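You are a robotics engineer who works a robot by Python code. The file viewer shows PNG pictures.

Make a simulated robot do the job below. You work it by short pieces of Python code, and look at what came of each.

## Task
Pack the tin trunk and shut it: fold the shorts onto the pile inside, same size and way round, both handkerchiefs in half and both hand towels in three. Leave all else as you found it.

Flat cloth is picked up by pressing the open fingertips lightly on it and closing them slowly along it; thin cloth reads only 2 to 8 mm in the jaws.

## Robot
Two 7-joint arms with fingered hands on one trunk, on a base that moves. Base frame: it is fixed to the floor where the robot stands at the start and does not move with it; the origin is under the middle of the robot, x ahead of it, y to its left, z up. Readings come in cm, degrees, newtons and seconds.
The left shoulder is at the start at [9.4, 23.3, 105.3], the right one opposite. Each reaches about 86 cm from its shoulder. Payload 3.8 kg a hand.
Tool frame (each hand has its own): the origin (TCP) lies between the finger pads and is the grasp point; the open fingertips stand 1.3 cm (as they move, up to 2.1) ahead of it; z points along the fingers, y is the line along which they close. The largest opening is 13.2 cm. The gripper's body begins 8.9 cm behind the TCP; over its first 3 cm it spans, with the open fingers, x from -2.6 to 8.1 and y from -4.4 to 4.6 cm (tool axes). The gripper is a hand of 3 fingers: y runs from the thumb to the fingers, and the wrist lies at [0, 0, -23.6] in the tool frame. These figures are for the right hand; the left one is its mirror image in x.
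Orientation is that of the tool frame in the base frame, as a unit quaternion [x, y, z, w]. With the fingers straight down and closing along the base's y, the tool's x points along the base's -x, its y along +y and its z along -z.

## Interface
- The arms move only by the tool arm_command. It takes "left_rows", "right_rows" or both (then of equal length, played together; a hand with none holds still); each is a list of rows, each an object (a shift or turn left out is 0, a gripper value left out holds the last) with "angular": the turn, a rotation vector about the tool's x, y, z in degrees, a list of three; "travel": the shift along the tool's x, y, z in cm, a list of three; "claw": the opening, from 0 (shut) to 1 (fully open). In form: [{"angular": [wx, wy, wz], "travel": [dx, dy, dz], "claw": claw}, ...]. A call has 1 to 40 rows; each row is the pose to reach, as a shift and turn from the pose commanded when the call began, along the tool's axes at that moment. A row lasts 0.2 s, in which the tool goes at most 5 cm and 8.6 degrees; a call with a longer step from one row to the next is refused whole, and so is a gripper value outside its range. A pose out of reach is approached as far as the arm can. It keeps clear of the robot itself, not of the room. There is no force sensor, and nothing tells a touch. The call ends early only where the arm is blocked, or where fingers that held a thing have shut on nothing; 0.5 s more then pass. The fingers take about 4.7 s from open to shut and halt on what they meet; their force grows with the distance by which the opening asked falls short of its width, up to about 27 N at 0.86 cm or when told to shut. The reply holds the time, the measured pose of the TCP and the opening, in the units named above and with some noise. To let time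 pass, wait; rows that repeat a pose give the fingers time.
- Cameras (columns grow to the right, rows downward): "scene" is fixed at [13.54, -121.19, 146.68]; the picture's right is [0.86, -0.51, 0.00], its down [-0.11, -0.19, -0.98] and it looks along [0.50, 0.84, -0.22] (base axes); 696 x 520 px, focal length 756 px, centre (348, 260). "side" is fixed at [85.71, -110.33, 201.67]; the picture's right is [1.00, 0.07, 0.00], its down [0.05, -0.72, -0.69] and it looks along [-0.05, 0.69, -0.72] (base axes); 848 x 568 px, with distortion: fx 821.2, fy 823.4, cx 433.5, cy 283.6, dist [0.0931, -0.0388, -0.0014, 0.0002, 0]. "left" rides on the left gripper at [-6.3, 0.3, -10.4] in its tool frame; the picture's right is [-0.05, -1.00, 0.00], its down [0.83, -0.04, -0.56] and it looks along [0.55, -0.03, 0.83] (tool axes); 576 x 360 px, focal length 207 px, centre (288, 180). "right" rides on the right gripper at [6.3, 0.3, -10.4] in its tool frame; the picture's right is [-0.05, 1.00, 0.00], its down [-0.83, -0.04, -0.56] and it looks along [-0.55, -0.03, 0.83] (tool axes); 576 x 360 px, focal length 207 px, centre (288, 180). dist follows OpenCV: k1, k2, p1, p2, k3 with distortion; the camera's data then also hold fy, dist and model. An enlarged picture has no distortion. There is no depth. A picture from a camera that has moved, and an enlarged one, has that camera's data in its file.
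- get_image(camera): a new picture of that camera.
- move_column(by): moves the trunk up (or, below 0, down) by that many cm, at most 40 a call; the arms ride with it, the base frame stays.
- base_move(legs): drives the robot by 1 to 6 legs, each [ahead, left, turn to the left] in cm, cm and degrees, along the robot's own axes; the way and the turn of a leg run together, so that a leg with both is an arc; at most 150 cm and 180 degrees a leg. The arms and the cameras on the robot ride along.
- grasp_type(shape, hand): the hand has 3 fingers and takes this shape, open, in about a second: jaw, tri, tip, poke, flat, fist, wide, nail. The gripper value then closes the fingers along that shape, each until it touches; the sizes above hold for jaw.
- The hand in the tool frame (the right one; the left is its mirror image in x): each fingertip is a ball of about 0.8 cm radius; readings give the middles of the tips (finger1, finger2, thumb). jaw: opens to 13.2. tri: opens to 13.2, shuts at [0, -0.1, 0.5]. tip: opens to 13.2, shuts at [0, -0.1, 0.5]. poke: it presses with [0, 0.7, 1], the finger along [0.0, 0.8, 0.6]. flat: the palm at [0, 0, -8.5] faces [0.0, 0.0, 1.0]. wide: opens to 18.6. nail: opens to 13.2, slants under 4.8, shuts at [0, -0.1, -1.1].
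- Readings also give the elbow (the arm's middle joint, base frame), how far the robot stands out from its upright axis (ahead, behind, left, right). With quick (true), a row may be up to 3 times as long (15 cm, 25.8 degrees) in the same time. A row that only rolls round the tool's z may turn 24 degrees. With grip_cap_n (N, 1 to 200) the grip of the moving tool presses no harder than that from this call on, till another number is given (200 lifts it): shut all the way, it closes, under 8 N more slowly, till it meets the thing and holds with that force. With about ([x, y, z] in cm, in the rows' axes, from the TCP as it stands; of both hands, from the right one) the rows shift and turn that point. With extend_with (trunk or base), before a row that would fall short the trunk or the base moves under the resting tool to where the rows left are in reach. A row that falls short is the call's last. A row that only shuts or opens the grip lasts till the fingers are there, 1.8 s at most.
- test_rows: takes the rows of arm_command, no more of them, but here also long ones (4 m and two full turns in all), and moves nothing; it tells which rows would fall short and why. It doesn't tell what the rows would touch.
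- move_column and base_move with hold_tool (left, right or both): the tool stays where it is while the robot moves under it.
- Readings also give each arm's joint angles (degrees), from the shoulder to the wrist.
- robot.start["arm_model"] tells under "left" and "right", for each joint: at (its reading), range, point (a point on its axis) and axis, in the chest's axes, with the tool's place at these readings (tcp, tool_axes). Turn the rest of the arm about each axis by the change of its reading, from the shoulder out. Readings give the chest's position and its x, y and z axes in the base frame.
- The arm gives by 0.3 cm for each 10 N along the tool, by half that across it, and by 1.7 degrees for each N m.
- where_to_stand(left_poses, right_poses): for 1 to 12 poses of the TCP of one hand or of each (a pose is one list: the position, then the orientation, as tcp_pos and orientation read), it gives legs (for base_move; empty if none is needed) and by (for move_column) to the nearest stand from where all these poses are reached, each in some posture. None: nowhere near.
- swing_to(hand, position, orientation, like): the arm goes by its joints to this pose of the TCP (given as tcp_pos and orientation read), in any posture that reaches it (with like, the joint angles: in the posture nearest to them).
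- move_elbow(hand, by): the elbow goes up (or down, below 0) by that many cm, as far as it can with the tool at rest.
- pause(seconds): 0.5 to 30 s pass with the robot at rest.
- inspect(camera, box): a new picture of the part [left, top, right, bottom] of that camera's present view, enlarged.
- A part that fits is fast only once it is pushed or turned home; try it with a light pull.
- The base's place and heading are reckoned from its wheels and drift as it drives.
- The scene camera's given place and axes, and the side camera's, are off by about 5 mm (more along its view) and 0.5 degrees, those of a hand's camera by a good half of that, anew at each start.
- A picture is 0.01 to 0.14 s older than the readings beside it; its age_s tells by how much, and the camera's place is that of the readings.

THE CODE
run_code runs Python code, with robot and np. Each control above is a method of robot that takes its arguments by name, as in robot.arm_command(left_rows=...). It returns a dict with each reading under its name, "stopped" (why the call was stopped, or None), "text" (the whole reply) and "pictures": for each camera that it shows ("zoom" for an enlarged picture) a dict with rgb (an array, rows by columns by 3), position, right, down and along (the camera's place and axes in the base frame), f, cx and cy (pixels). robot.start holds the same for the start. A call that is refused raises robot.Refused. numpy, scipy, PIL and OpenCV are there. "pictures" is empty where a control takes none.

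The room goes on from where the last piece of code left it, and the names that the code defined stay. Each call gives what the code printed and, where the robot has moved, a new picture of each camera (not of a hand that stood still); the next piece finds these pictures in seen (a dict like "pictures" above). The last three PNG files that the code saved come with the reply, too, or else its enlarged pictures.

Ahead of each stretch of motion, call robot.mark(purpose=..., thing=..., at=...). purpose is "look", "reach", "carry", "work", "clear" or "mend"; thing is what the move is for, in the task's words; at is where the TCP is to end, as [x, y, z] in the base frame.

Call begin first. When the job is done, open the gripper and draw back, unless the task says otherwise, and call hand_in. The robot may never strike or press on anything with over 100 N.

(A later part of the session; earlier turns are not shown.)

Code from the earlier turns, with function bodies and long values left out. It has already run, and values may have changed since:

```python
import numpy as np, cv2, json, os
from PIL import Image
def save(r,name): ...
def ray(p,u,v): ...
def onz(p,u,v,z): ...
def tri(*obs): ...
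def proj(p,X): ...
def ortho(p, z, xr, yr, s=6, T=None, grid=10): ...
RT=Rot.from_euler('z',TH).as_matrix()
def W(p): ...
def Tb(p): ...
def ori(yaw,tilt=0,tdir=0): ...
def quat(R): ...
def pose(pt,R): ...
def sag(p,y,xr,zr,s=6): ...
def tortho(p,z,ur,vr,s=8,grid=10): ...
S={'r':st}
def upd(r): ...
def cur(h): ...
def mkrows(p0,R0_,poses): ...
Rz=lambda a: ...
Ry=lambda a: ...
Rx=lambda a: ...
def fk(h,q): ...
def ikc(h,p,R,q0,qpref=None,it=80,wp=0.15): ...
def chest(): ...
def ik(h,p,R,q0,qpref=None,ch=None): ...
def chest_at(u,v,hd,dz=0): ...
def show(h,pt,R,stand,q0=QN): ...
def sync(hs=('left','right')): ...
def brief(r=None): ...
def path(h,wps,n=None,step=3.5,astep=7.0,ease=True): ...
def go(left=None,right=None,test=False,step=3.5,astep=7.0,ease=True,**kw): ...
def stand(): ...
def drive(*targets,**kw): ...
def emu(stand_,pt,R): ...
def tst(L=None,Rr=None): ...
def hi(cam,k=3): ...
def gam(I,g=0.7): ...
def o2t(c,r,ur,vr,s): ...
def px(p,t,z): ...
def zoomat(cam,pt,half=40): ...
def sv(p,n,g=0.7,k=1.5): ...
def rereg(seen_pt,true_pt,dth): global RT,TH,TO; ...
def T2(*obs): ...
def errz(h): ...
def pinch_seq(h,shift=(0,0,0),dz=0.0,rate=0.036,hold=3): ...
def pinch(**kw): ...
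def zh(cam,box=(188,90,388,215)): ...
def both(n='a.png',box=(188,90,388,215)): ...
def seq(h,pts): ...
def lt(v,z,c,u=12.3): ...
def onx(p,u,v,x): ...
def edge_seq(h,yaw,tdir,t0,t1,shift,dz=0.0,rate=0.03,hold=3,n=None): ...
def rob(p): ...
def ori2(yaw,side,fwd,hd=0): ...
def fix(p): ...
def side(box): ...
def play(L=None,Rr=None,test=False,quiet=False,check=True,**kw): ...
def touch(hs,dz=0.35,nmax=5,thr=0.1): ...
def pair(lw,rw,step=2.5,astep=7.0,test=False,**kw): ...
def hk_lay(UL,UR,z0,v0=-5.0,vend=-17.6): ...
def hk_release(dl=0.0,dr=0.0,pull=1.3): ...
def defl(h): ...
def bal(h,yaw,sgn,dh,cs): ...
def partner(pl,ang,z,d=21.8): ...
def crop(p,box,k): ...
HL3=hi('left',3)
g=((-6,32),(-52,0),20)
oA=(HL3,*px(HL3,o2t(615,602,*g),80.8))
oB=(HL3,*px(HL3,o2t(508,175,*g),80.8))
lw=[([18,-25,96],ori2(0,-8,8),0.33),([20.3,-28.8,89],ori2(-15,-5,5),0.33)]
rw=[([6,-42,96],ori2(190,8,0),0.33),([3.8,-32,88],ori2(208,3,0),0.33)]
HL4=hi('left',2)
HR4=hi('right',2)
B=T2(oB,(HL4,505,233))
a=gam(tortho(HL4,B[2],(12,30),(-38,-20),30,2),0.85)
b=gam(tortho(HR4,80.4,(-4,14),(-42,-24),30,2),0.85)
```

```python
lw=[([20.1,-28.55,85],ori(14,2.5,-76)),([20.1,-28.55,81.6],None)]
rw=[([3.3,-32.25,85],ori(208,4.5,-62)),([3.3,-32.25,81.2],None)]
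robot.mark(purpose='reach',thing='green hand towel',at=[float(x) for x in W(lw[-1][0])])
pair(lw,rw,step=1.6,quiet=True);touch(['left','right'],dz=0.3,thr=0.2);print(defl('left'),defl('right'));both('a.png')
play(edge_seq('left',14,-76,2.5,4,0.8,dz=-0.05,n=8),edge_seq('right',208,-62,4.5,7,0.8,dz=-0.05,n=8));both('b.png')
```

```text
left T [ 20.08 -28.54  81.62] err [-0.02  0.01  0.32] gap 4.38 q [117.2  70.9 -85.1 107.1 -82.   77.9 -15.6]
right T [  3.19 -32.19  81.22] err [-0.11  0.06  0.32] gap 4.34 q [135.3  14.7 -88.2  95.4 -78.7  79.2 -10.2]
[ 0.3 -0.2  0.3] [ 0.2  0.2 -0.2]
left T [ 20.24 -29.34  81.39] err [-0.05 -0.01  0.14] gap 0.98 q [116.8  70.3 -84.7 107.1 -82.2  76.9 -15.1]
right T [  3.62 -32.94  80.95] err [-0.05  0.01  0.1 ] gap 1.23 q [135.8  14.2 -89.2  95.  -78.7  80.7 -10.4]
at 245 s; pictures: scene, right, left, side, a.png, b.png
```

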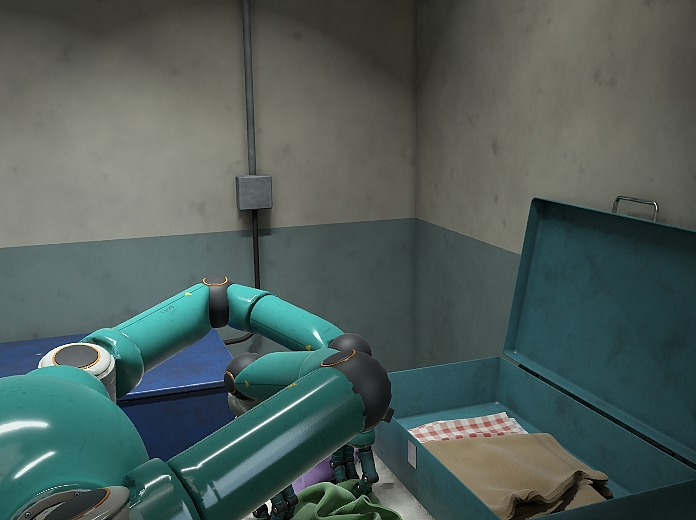

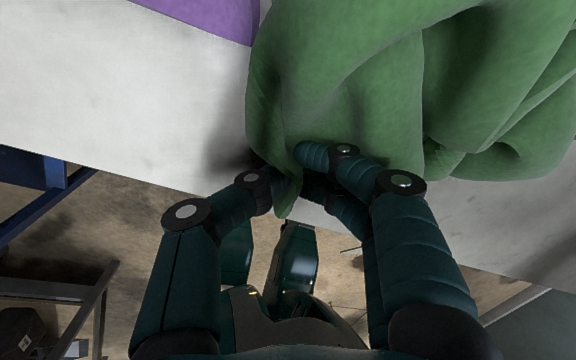

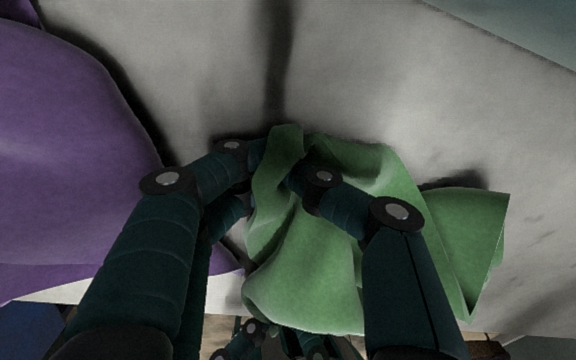

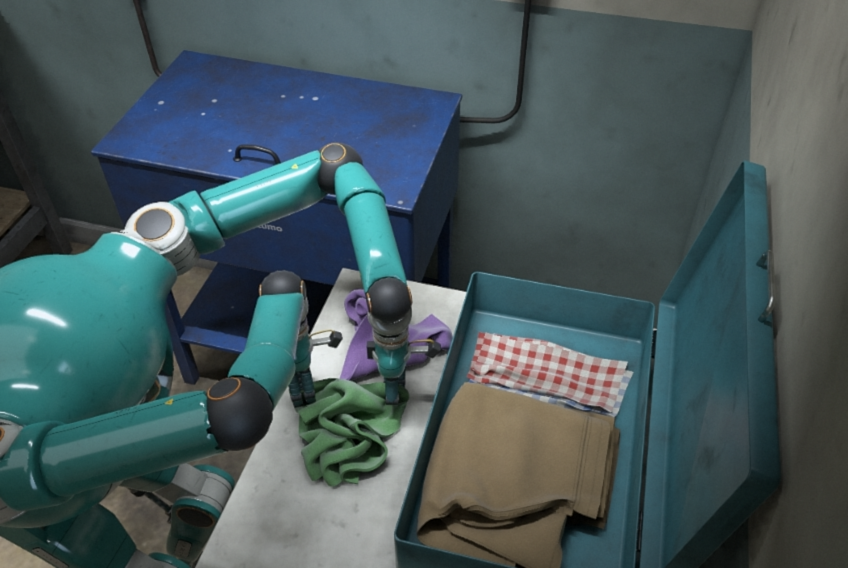

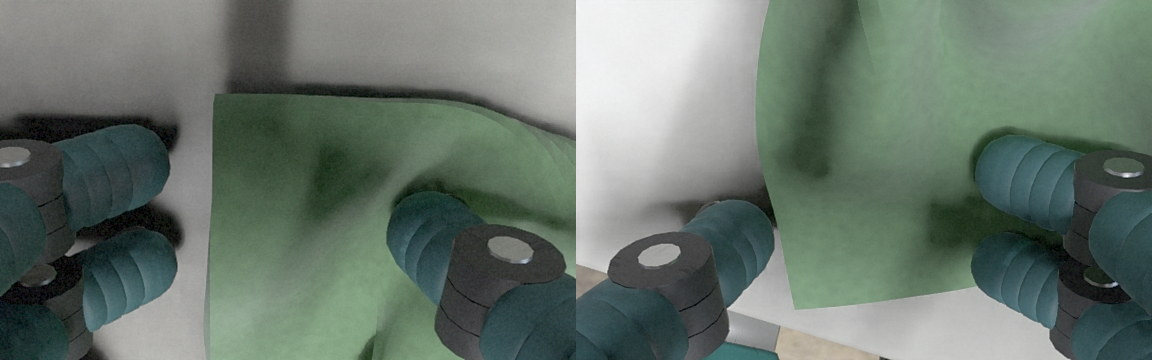

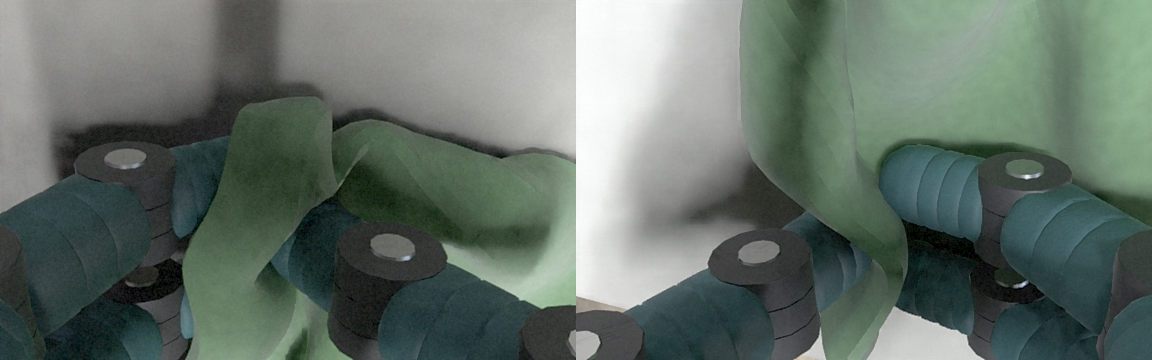

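```python
lw=[([20.6,-29.8,86],None),([23,-35,97],ori2(5,-8,5)),([24.5,-42,110],ori2(0,-20,12))]
rw=[([3.5,-33.3,85.6],None),([3,-36,96.6],ori2(195,5,0)),([2.8,-42,109.5],ori2(183,20,0))]
robot.mark(purpose='work',thing='green hand towel',at=[float(x) for x in W(lw[-1][0])])
pair(lw,rw,step=2.5)
sv(side([230,180,480,500]),'z1.png',0.8,1.2);both('b.png',(108,40,468,265))
```

```text
left T [ 24.   -42.13 110.04] err [-0.5  -0.13  0.04] gap 0.84 q [140.   58.4 -68.9  83.5 -67.   89.5 -30.5]
right T [  3.21 -42.11 109.56] err [ 0.41 -0.11  0.06] gap 1.15 q [147.3  52.5 -63.6 108.1 -54.3  84.6   5. ]
at 249 s; pictures: scene, right, left, side, z1.png, b.png
```

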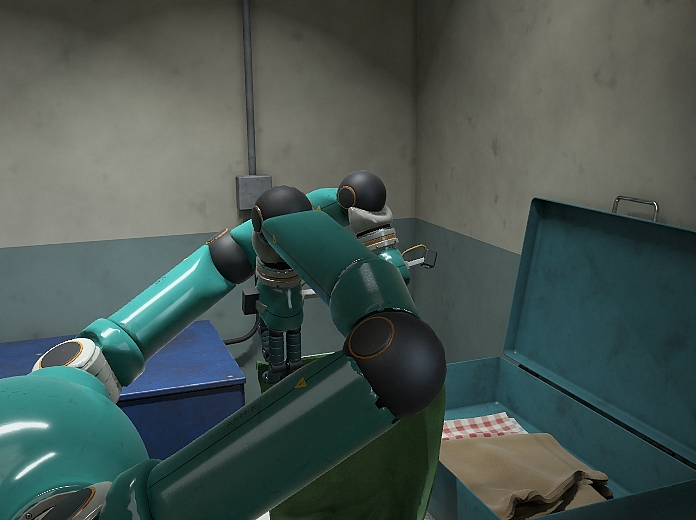

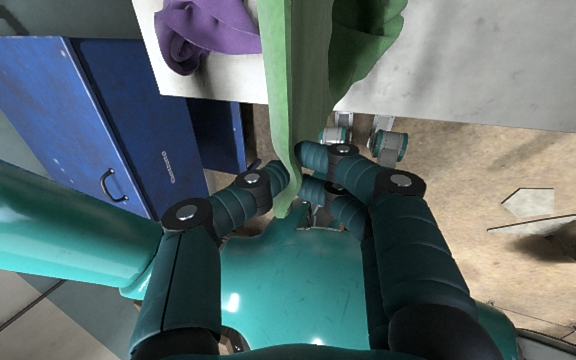

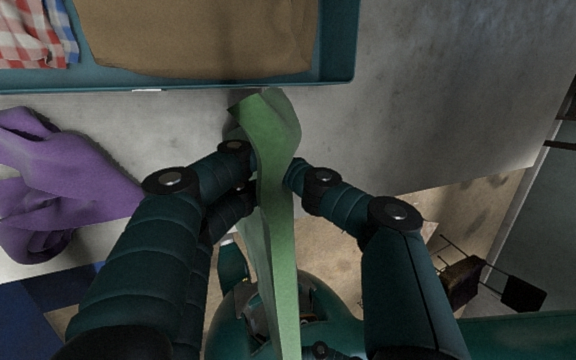

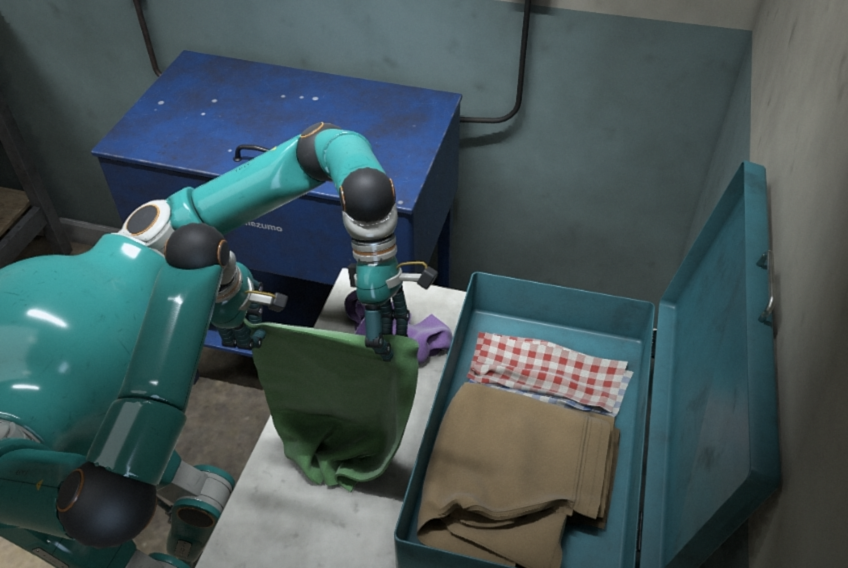

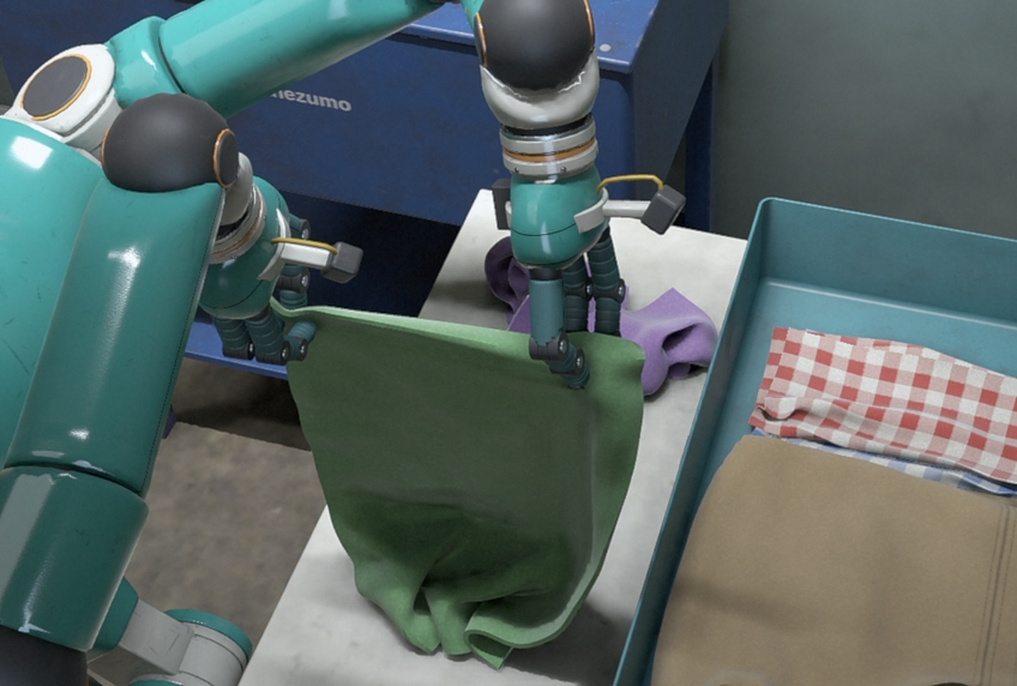

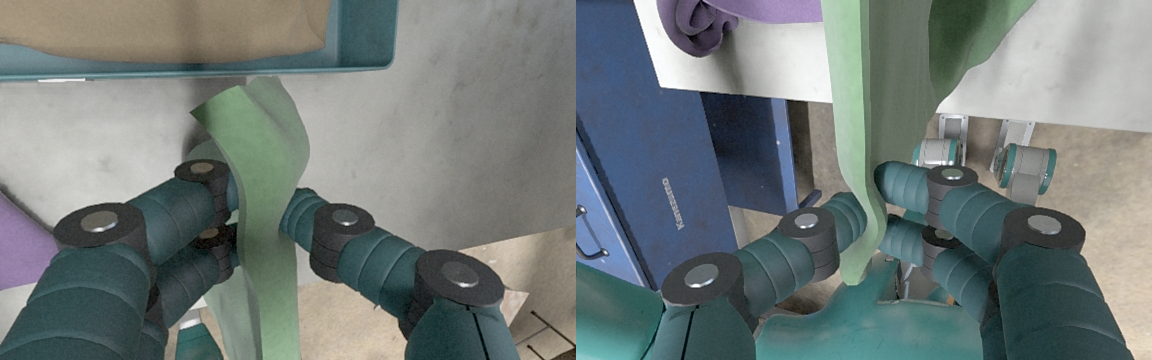

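```python
lw=[([23.8,-42.2,112],ori2(0,-22,12)),([23.8,-44,125],ori2(0,-45,15))]
rw=[([3.6,-42.2,111.5],ori2(183,22,0)),([3.6,-44,124.5],ori2(183,45,0))]
robot.mark(purpose='work',thing='green hand towel',at=[float(x) for x in W(lw[-1][0])])
pair(lw,rw,step=2.5)
sv(side([230,130,480,500]),'z1.png',0.8,1.2)
```

```text
left T [ 23.62 -44.09 125.12] err [-0.18 -0.09  0.12] gap 0.8 q [143.5  58.4 -57.8  68.2 -56.1  85.8 -38.6]
right T [  3.62 -44.03 124.53] err [ 0.02 -0.03  0.03] gap 1.01 q [147.1  62.8 -50.7  99.1 -46.8  79.4  -1.9]
at 251 s; pictures: scene, right, left, side, z1.png
```

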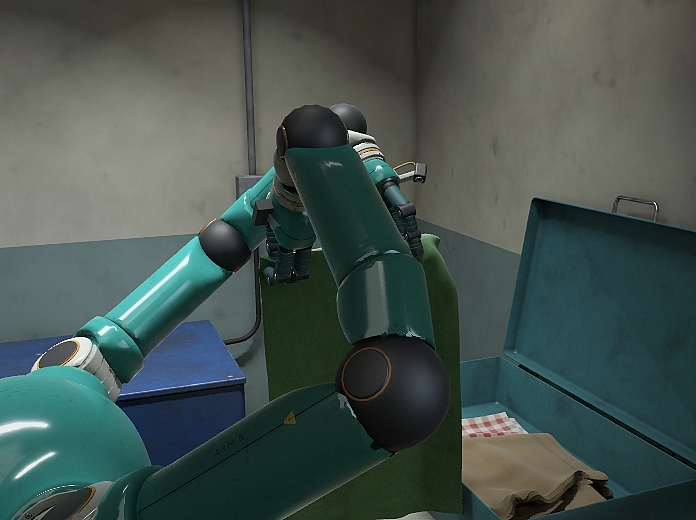

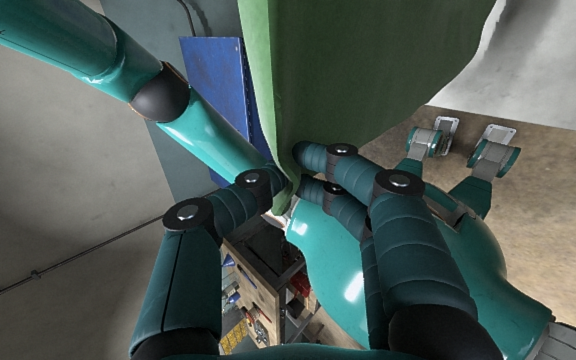

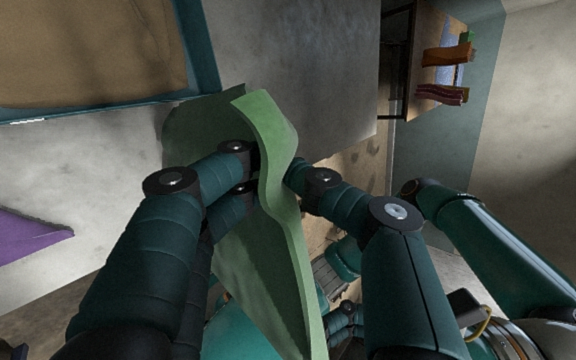

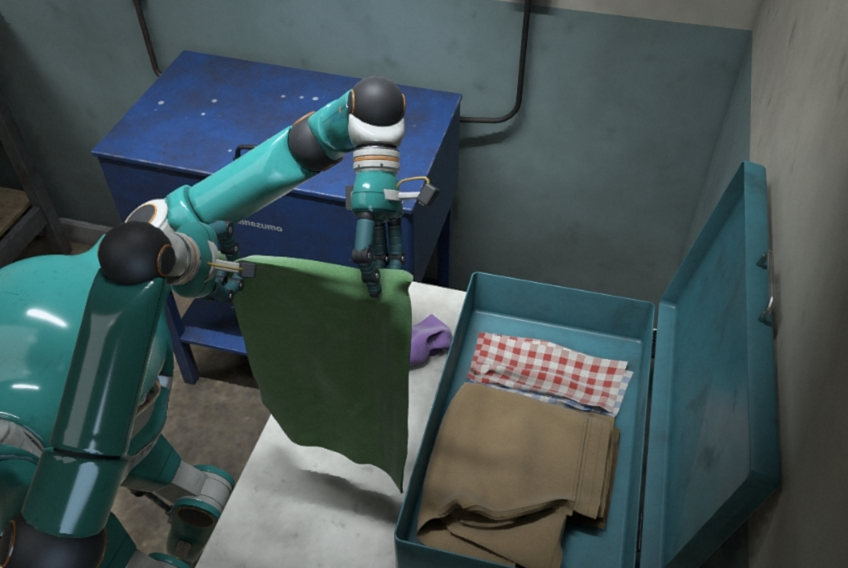

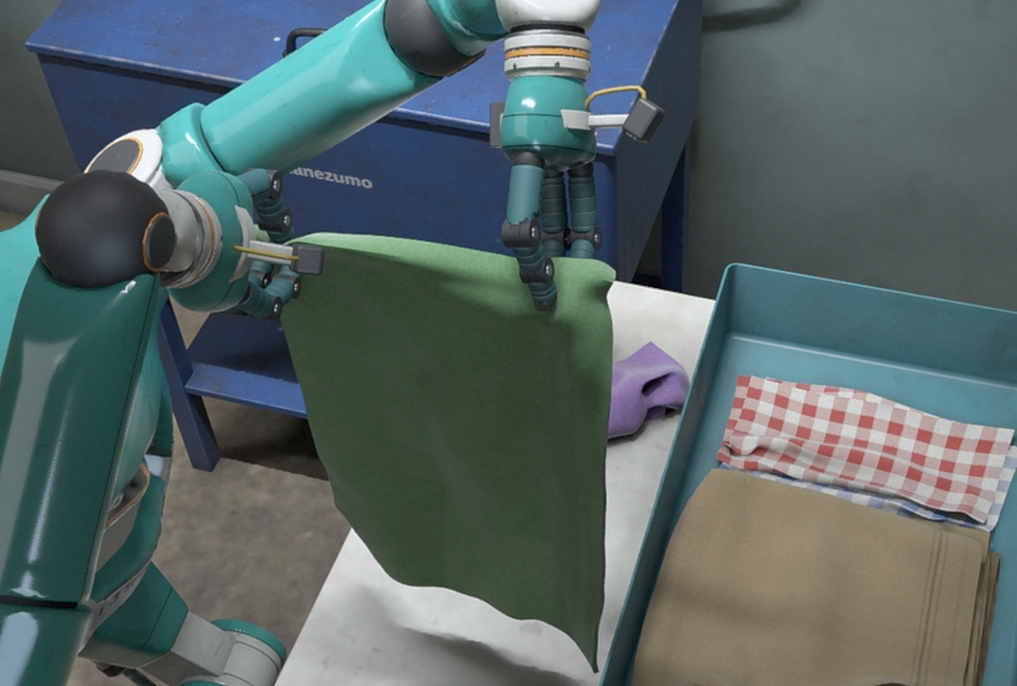

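```python
import inspect as _i
ps=fix(hi('side',2)); pc=fix(hi('scene',2))
sv(ps,'a.png',0.8,1); sv(pc,'b.png',0.8,1)
brief()
```

```text
left T [ 23.62 -44.09 125.12] err [-0.18 -0.09  0.12] gap 0.8 q [143.5  58.4 -57.8  68.2 -56.1  85.8 -38.6]
right T [  3.62 -44.03 124.53] err [ 0.02 -0.03  0.03] gap 1.01 q [147.1  62.8 -50.7  99.1 -46.8  79.4  -1.9]
at 254 s; pictures: a.png, b.png
```

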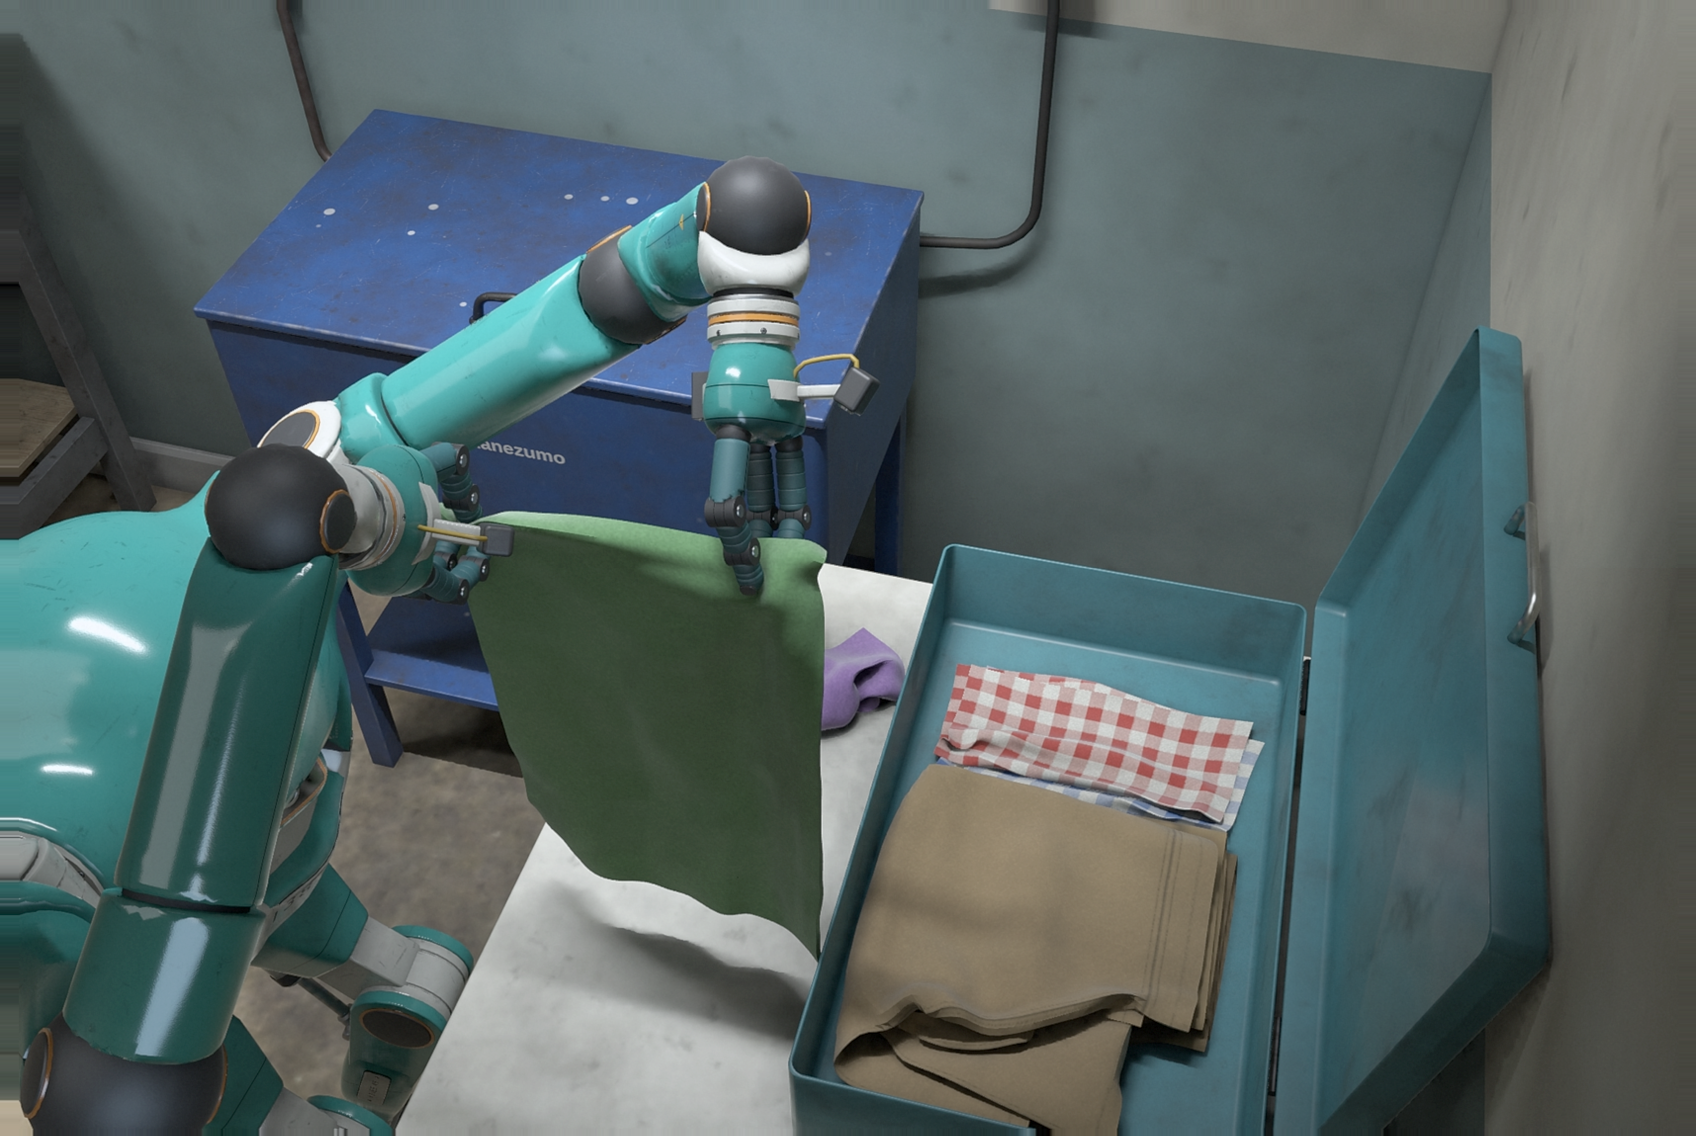

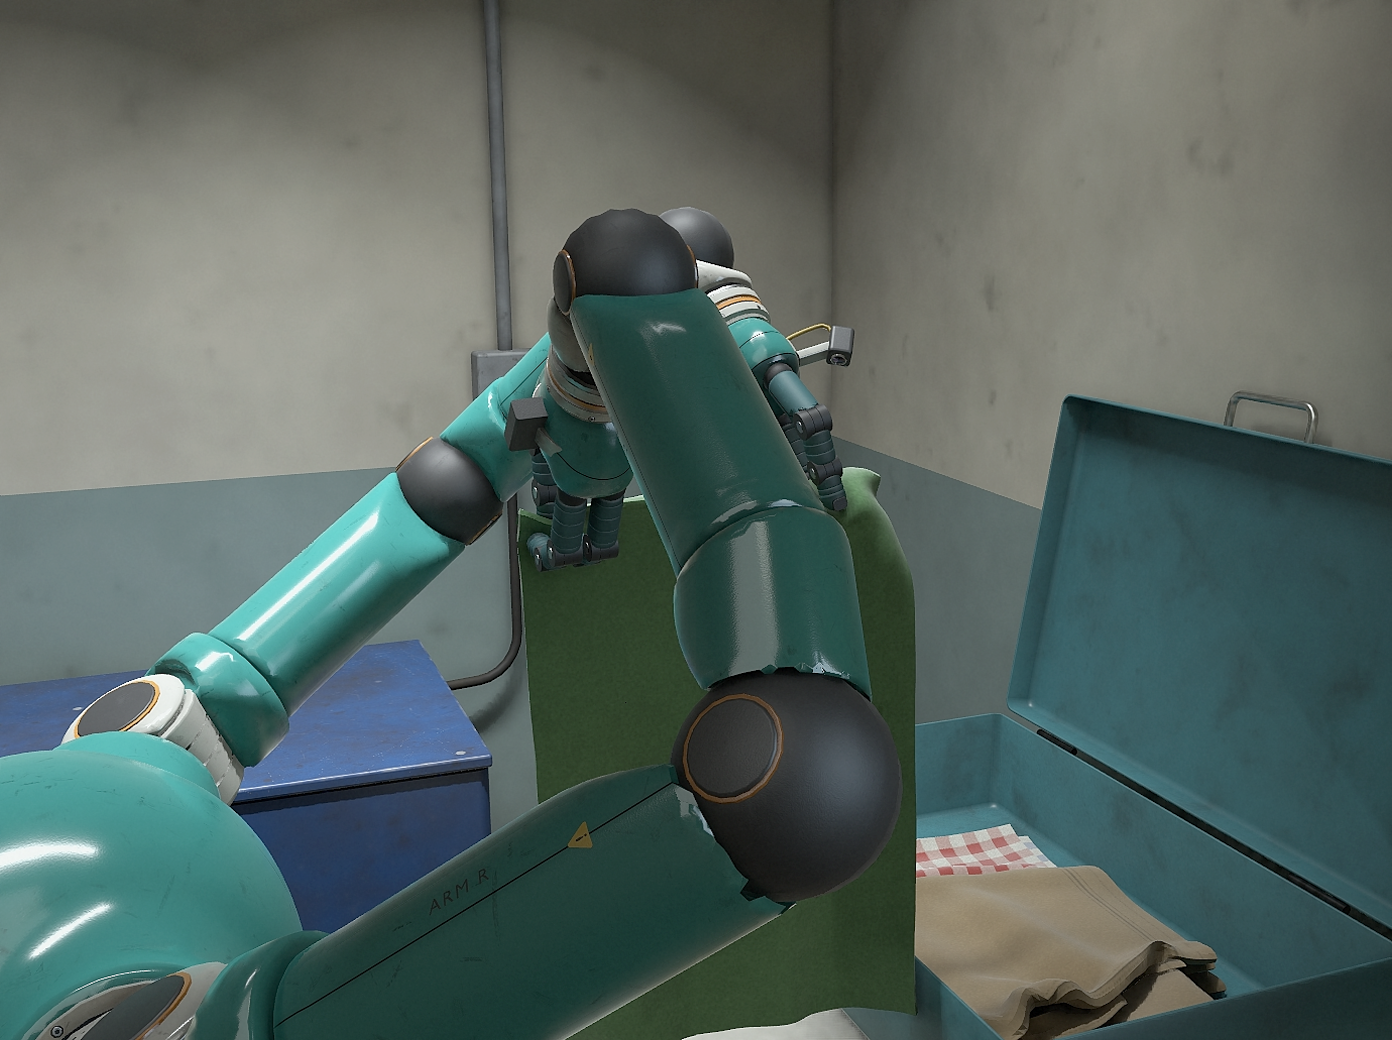

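```python
T2((ps,818,960),(pc,916,1016))
T2((ps,826,550),(pc,880,478))
T2((ps,478,520),(pc,519,510))
def onv(p,u,v,vv):
    o,d=ray(p,u,v);o=Tb(o);d=d@RT;return (o+d*(vv-o[1])/d[1]).round(1)
for q in [(528,800),(548,822),(590,873),(640,882),(720,913),(818,960),(500,690),(470,610)]: print(q,onv(ps,*q,-44))
for q in [(916,1016),(850,1008),(690,1035),(914,600),(520,512),(537,800)]: print(q,onv(pc,*q,-44))
sv(robot.get_image(camera='left')['pictures']['left'],'a.png',0.7,2)
sv(robot.get_image(camera='right')['pictures']['right'],'b.png',0.7,2)
```

```text
[ 28.51 -48.63  87.75] [0.35, 0.35]
[ 27.96 -41.52 126.19] [0.47, 0.47]
[  2.84 -42.03 124.83] [1.04, 1.04]
(528, 800) [  3.1 -44.   94.3]
(548, 822) [  4.4 -44.   91.7]
(590, 873) [  7.2 -44.   85.5]
(640, 882) [ 11.7 -44.   85.9]
(720, 913) [ 18.5 -44.   83.9]
(818, 960) [ 26.9 -44.   80.1]
(500, 690) [  3.1 -44.  108. ]
(470, 610) [  2.3 -44.  116.5]
(916, 1016) [ 31.4 -44.   84.3]
(850, 1008) [ 25.8 -44.   86.1]
(690, 1035) [ 13.1 -44.   86.5]
(914, 600) [ 30.1 -44.  117.4]
(520, 512) [  1.7 -44.  125.9]
(537, 800) [  2.3 -44.  106.2]
at 254 s; pictures: a.png, b.png
```

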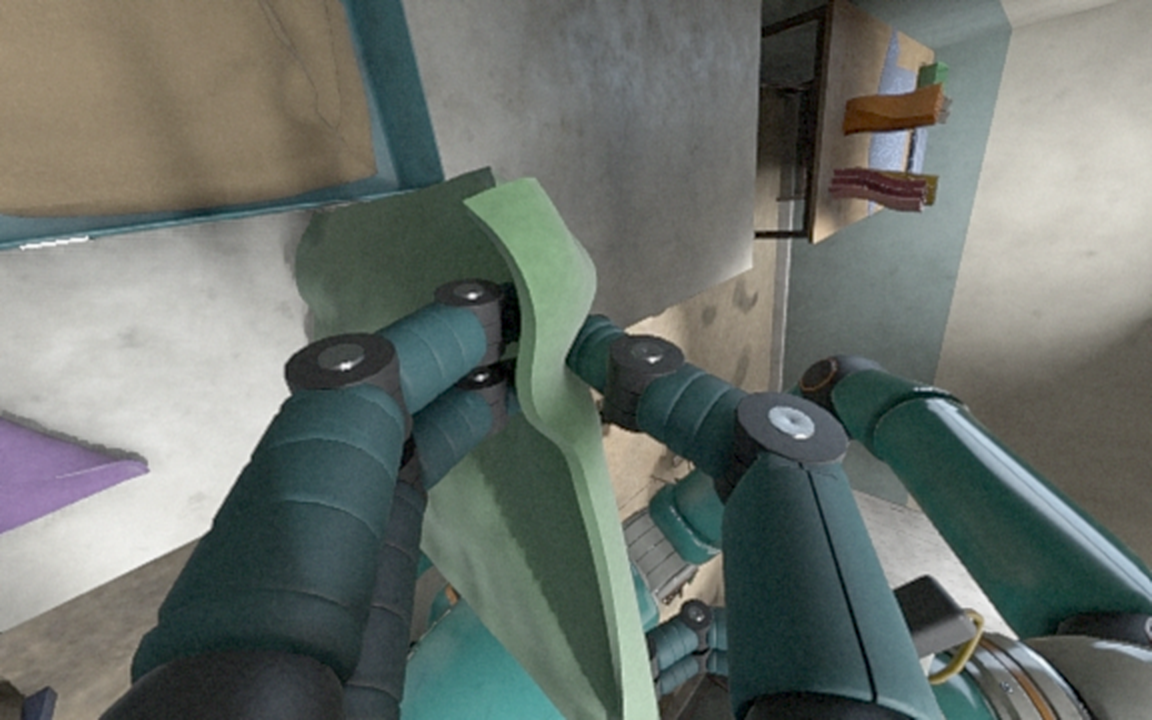

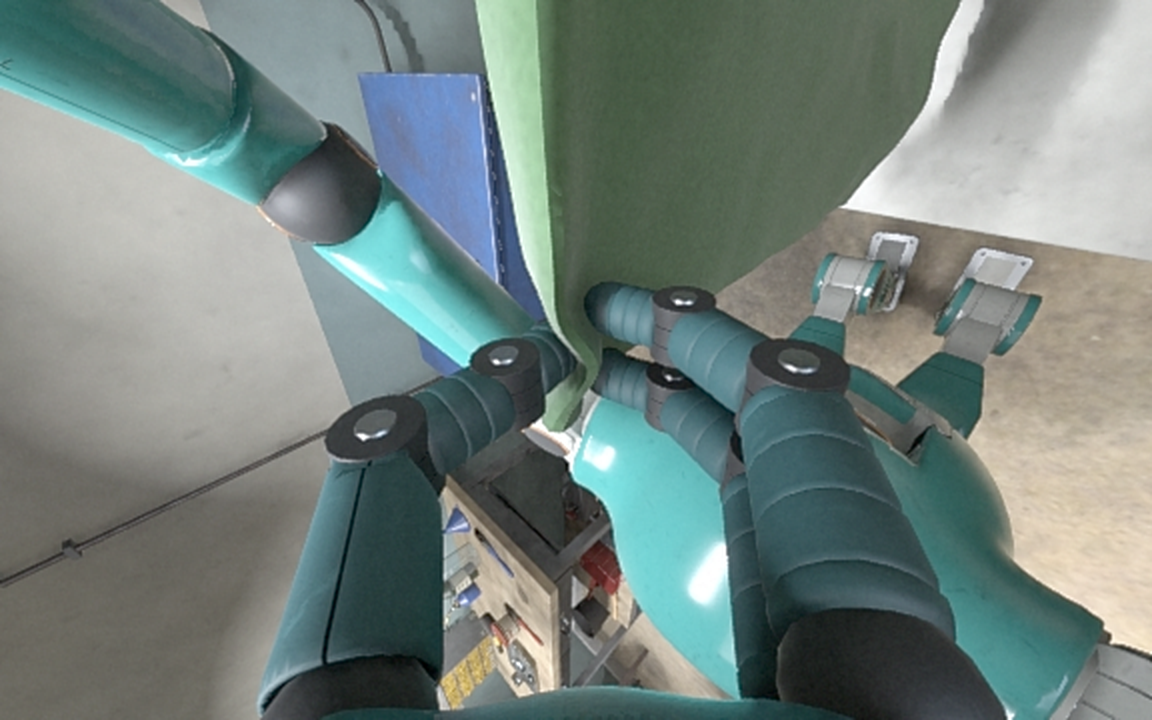

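```python
import time
print(S['r']['text'][:1500])
ST=(-16.5,-25.5,-4)
for (ul,ur,v,z,lo,ro) in [(54,33.9,-12,130.5,(0,-15,45),(182,50,15)),(54,33.9,-7,122,(0,-5,38),(181,42,8)),(54,33.9,-20,108,(0,0,30),(180,20,0)),(54,33.9,-7,97,(0,0,27),(180,20,0))]:
    print('---',v,z)
    tst([emu(ST,[ul,v,z+.5],ori2(*lo))+(0,)],[emu(ST,[ur,v,z],ori2(*ro))+(0,)])
```

```text
time_s: 251.4
left_tcp_pos: [72.81, -33.22, 125.12]
left_orientation: [0.091, 0.912, -0.386, 0.104]
left_finger_gap: 0.8
left_shape: jaw
left_fingertips: [[-1.2, 0.6, 0.3], [1.2, 0.59, 0.21], [0.06, -0.59, 0.07]]
left_joint angles: [143.5, 58.4, -57.8, 68.2, -56.1, 85.8, -38.6]
left_elbow: [55.59, 0.91, 121.31]
right_tcp_pos: [52.89, -31.46, 124.53]
right_orientation: [0.925, -0.015, 0.027, -0.38]
right_finger_gap: 1.01
right_shape: jaw
right_fingertips: [[1.19, 0.9, 0.32], [-1.25, 0.86, 0.34], [0.02, -0.82, 0.01]]
right_joint angles: [147.1, 62.8, -50.7, 99.1, -46.8, 79.4, -1.9]
right_elbow: [48.0, -71.29, 122.89]
left joints allow a turn about the tool's z of: [140.0, -220.0]
right joints allow a turn about the tool's z of: [190.0, -190.0]
trunk travel left (down, up): [-34.0, 14.2]
robot x, y, heading: [18.2, -31.81, -4.5]
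stands out: [61.0, 28.0, 43.0, 45.0]
chest position: [23.03, -32.04, 103.91]
chest axes: [[0.8648, -0.0638, -0.498], [0.0736, 0.9973, 0.0], [0.4966, -0.0366, 0.8672]]
--- -12 130.5
every row is in reach
--- -7 122
every row is in reach
--- -20 108
every row is in reach
--- -7 97
every row is in reach
at 254 s; pictures: scene, side
```

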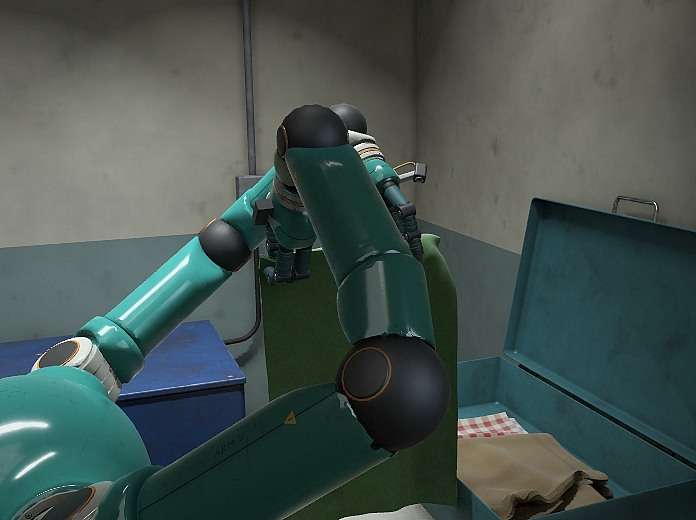

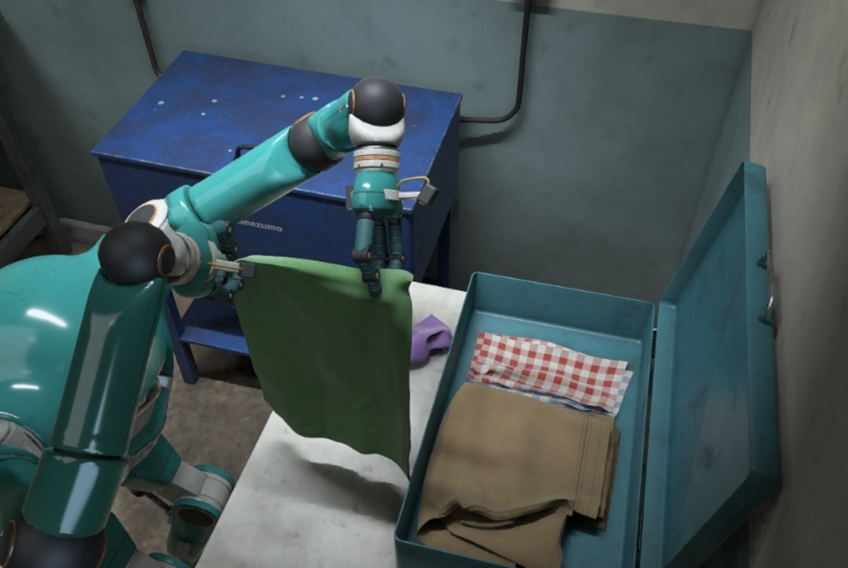

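```python
from scipy.optimize import minimize
def simlay(pathpts,c=1.8,L=38.5,mu=0.7,t=0.55,ground=lambda x:0*x,wall=None,N=55,ds=0.5):
    # pathpts: (x,z,angle of the cloth at the pinch from straight down, + toward +x)
    l=L/N;B=c**3;kc=60.
    P=np.array(pathpts,float);s=np.r_[0,np.cumsum(np.hypot(np.diff(P[:,0]),np.diff(P[:,1]))+np.abs(np.diff(P[:,2]))/20)]
    ss=np.linspace(0,s[-1],int(s[-1]/ds)+1);ss=np.unique(np.r_[ss,s]);Q=np.stack([np.interp(ss,s,P[:,i]) for i in range(3)],1)
    th=np.zeros(N);I,J=np.triu_indices(N+1,4);out=[];Xp=None;fn=np.zeros(N+1);pairs=(np.array([],int),np.array([],int),np.array([]))
    def pos(th,q): return np.vstack([q[:2],q[:2]+l*np.cumsum(np.stack([np.sin(th),-np.cos(th)],1),0)])
    for k,q in enumerate(Q):
        if Xp is None: Xp=pos(th,q)
        for it in range(2):
            X0=pos(th,q);m=np.hypot(*(X0[I]-X0[J]).T)<2.5;Ii,Jj=I[m],J[m]
            def f(th):
                X=pos(th,q);d=np.diff(np.r_[np.radians(q[2]),th]);E=B/(2*l)*(d@d)+l*X[:,1].sum()
                g=B/l*(d-np.r_[d[1:],0]);G=np.zeros_like(X);G[:,1]=l
                pen=np.maximum(0,ground(Xp[:,0])+t/2-X[:,1]);E+=kc/2*pen@pen;G[:,1]-=kc*pen
                if wall is not None:
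                    pw=np.maximum(0,X[:,0]-wall)*(Xp[:,1]<10);E+=kc/2*pw@pw;G[:,0]+=kc*pw
                D=X[Ii]-X[Jj];r=np.hypot(*D.T)+1e-9;pp=np.maximum(0,t+0.12-r);E+=kc/2*pp@pp;F=-(kc*pp/r)[:,None]*D;np.add.at(G,Ii,F);np.add.at(G,Jj,-F)
                dx=X[:,0]-Xp[:,0];sq=np.sqrt(dx*dx+0.02**2);E+=mu*fn@sq;G[:,0]+=mu*fn*dx/sq
                a,b,w=pairs
                if len(a):
                    dd=dx[a]-dx[b];sq=np.sqrt(dd*dd+0.02**2);E+=mu*w@sq;np.add.at(G[:,0],a,mu*w*dd/sq);np.add.at(G[:,0],b,-mu*w*dd/sq)
                dX=X-Xp;E+=0.01*(dX*dX).sum();G+=0.02*dX
                C=np.cumsum(G[::-1],0)[::-1][1:]
                return E,g+l*(C[:,0]*np.cos(th)+C[:,1]*np.sin(th))
            th=minimize(f,th+1e-4*np.random.randn(N),jac=True,method='BFGS',options=dict(maxiter=150,gtol=1e-2)).x
            X=pos(th,q);fn=kc*np.maximum(0,ground(Xp[:,0])+t/2-X[:,1]);r=np.hypot(*(X[Ii]-X[Jj]).T);w=kc*np.maximum(0,t+0.12-r);mm=w>0;pairs=(Ii[mm],Jj[mm],w[mm])
        Xp=X
        if np.any(np.abs(s-ss[k])<1e-9): out.append(X)
    return out
def drawsim(outs,name,labels=None):
    from PIL import ImageDraw
    sc=16;im=Image.new('RGB',(len(outs)*26*sc,42*sc),'white');d=ImageDraw.Draw(im)
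    for i,o in enumerate(outs):
        f=lambda p:(i*26*sc+(-p[0])*sc,(41-p[1])*sc)
        for v in range(0,26,2): d.line([f((-v,0)),f((-v,41))],fill=(225,225,225));d.text(f((-v,-.1)),str(v),fill='black')
        for k,X in enumerate(o): d.line([f(p) for p in X],fill=(0,0,0) if k==len(o)-1 else (200,120+10*k%120,90),width=3 if k==len(o)-1 else 1)
    im.save(name)
t0=time.time()
pp=[(-7,39.5,0),(-7.5,38.3,0),(-10.5,35.5,0),(-19,27.2,0),(-19.5,25.5,0),(-17,22.5,0),(-8,14.3,0),(-7.5,12.5,0),(-9.5,10,10),(-14,6,25),(-18,3,40)]
o=[simlay(pp,c=c) for c in (1.3,1.8,2.4)]
drawsim(o,'a.png');print(time.time()-t0)
```

```text
7.6217122077941895
at 254 s; pictures: a.png
```

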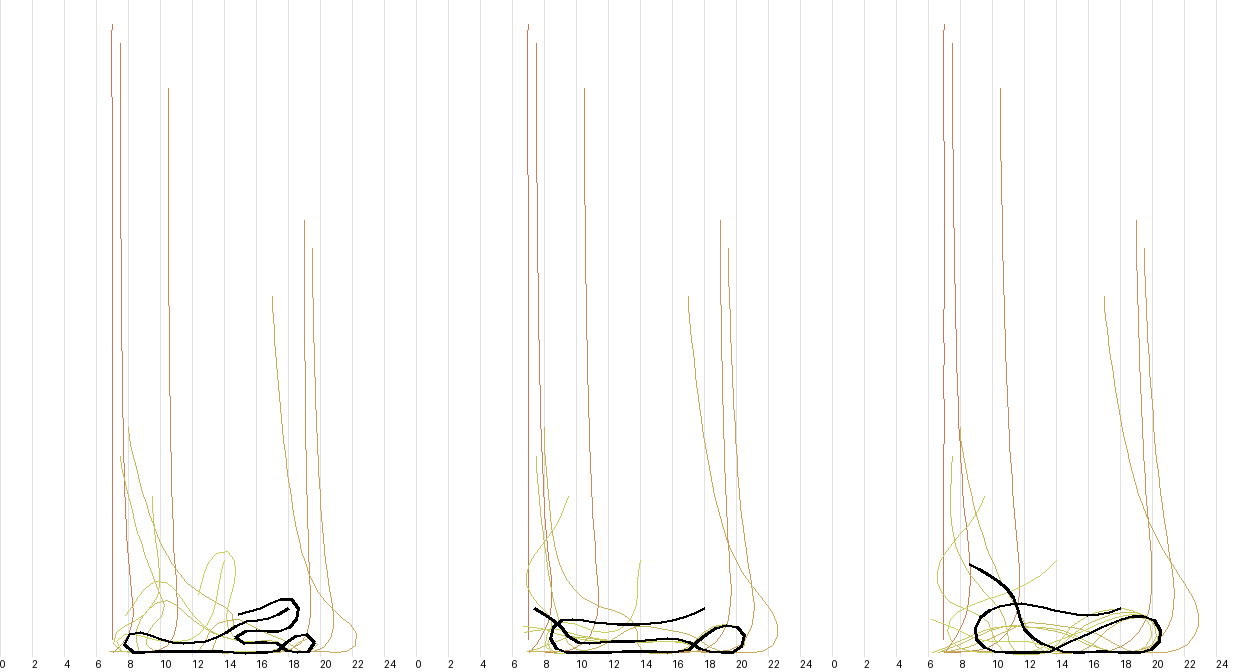

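```python
src=_i.getsource(simlay).replace("kc=60.","kc=150.").replace("method='BFGS',options=dict(maxiter=150,gtol=1e-2)","method='L-BFGS-B',bounds=[(a-0.12,a+0.12) for a in th],options=dict(maxiter=200,maxcor=30)").replace("range(2)","range(3)")
exec(src)
t0=time.time()
pp=[(-7,39.5,0),(-7.5,38.3,0),(-10.5,35.5,0),(-19,27.2,0),(-19.5,25.5,0),(-17,22.5,0),(-8,14.3,0),(-7.5,12.5,0),(-9.5,10,10),(-14,6,25),(-18,3,40)]
o=[simlay(pp,c=c,N=77,ds=0.3) for c in (1.3,1.8,2.4)]
drawsim(o,'a.png');print(time.time()-t0)
```

```text
13.023990631103516
at 254 s; pictures: a.png
```

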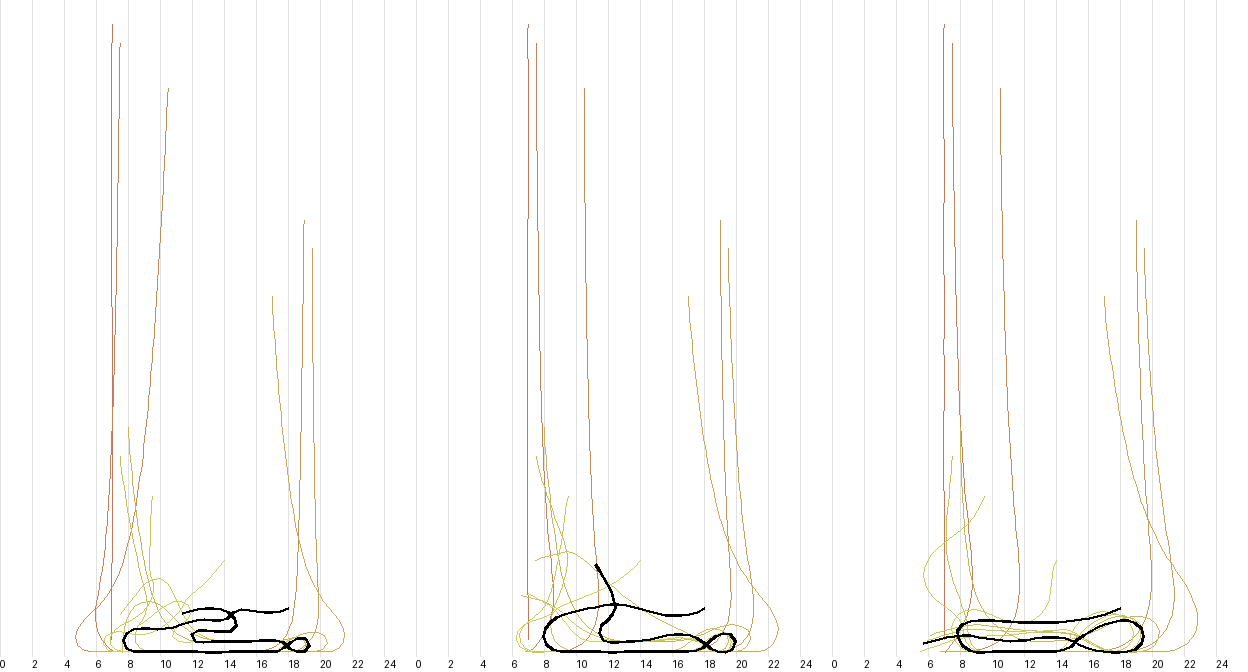

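```python
robot.mark(purpose='carry',thing='green hand towel',at=list(map(float,W([54,-9,128]))))
pair([([23.8,-44,131.7],ori2(0,-40,22))],[([3.7,-44,131.2],ori2(182,47,4))],step=2.5)
drive((-16.5,-25.5,-4));brief()
ps=fix(hi('side',2));sv(ps,'a.png',0.8,1)
pl=robot.get_image(camera='left')['pictures']['left'];pr=robot.get_image(camera='right')['pictures']['right']
sv(pl,'b.png',0.7,2);sv(pr,'c.png',0.7,2)
```

```text
left T [ 23.56 -44.09 131.78] err [-0.24 -0.09  0.08] gap 0.8 q [154.6  51.5 -59.7  53.3 -62.   94.1 -44. ]
right T [  3.78 -44.12 131.26] err [ 0.08 -0.12  0.06] gap 0.98 q [153.6  59.2 -49.3  87.4 -47.5  85.3  -3.7]
stand [-17.2 -26.1  -3.9] stopped in leg 1: the robot was blocked (the scanner: something stands in the base's way); the commanded pose is now the measured one
STOPPED stopped in leg 1: the robot was blocked (the scanner: something stands in the base's way); the commanded pose is now the measured one
left T [ 37.15 -27.1  131.8 ] err [0. 0. 0.] gap 0.8 q [154.6  51.6 -59.7  53.6 -61.9  94.  -43.8]
right T [ 17.6  -25.54 131.22] err [0. 0. 0.] gap 0.84 q [153.6  59.1 -49.3  87.2 -47.6  85.4  -3.8]
at 263 s; pictures: scene, right, left, side, a.png, b.png, c.png
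```

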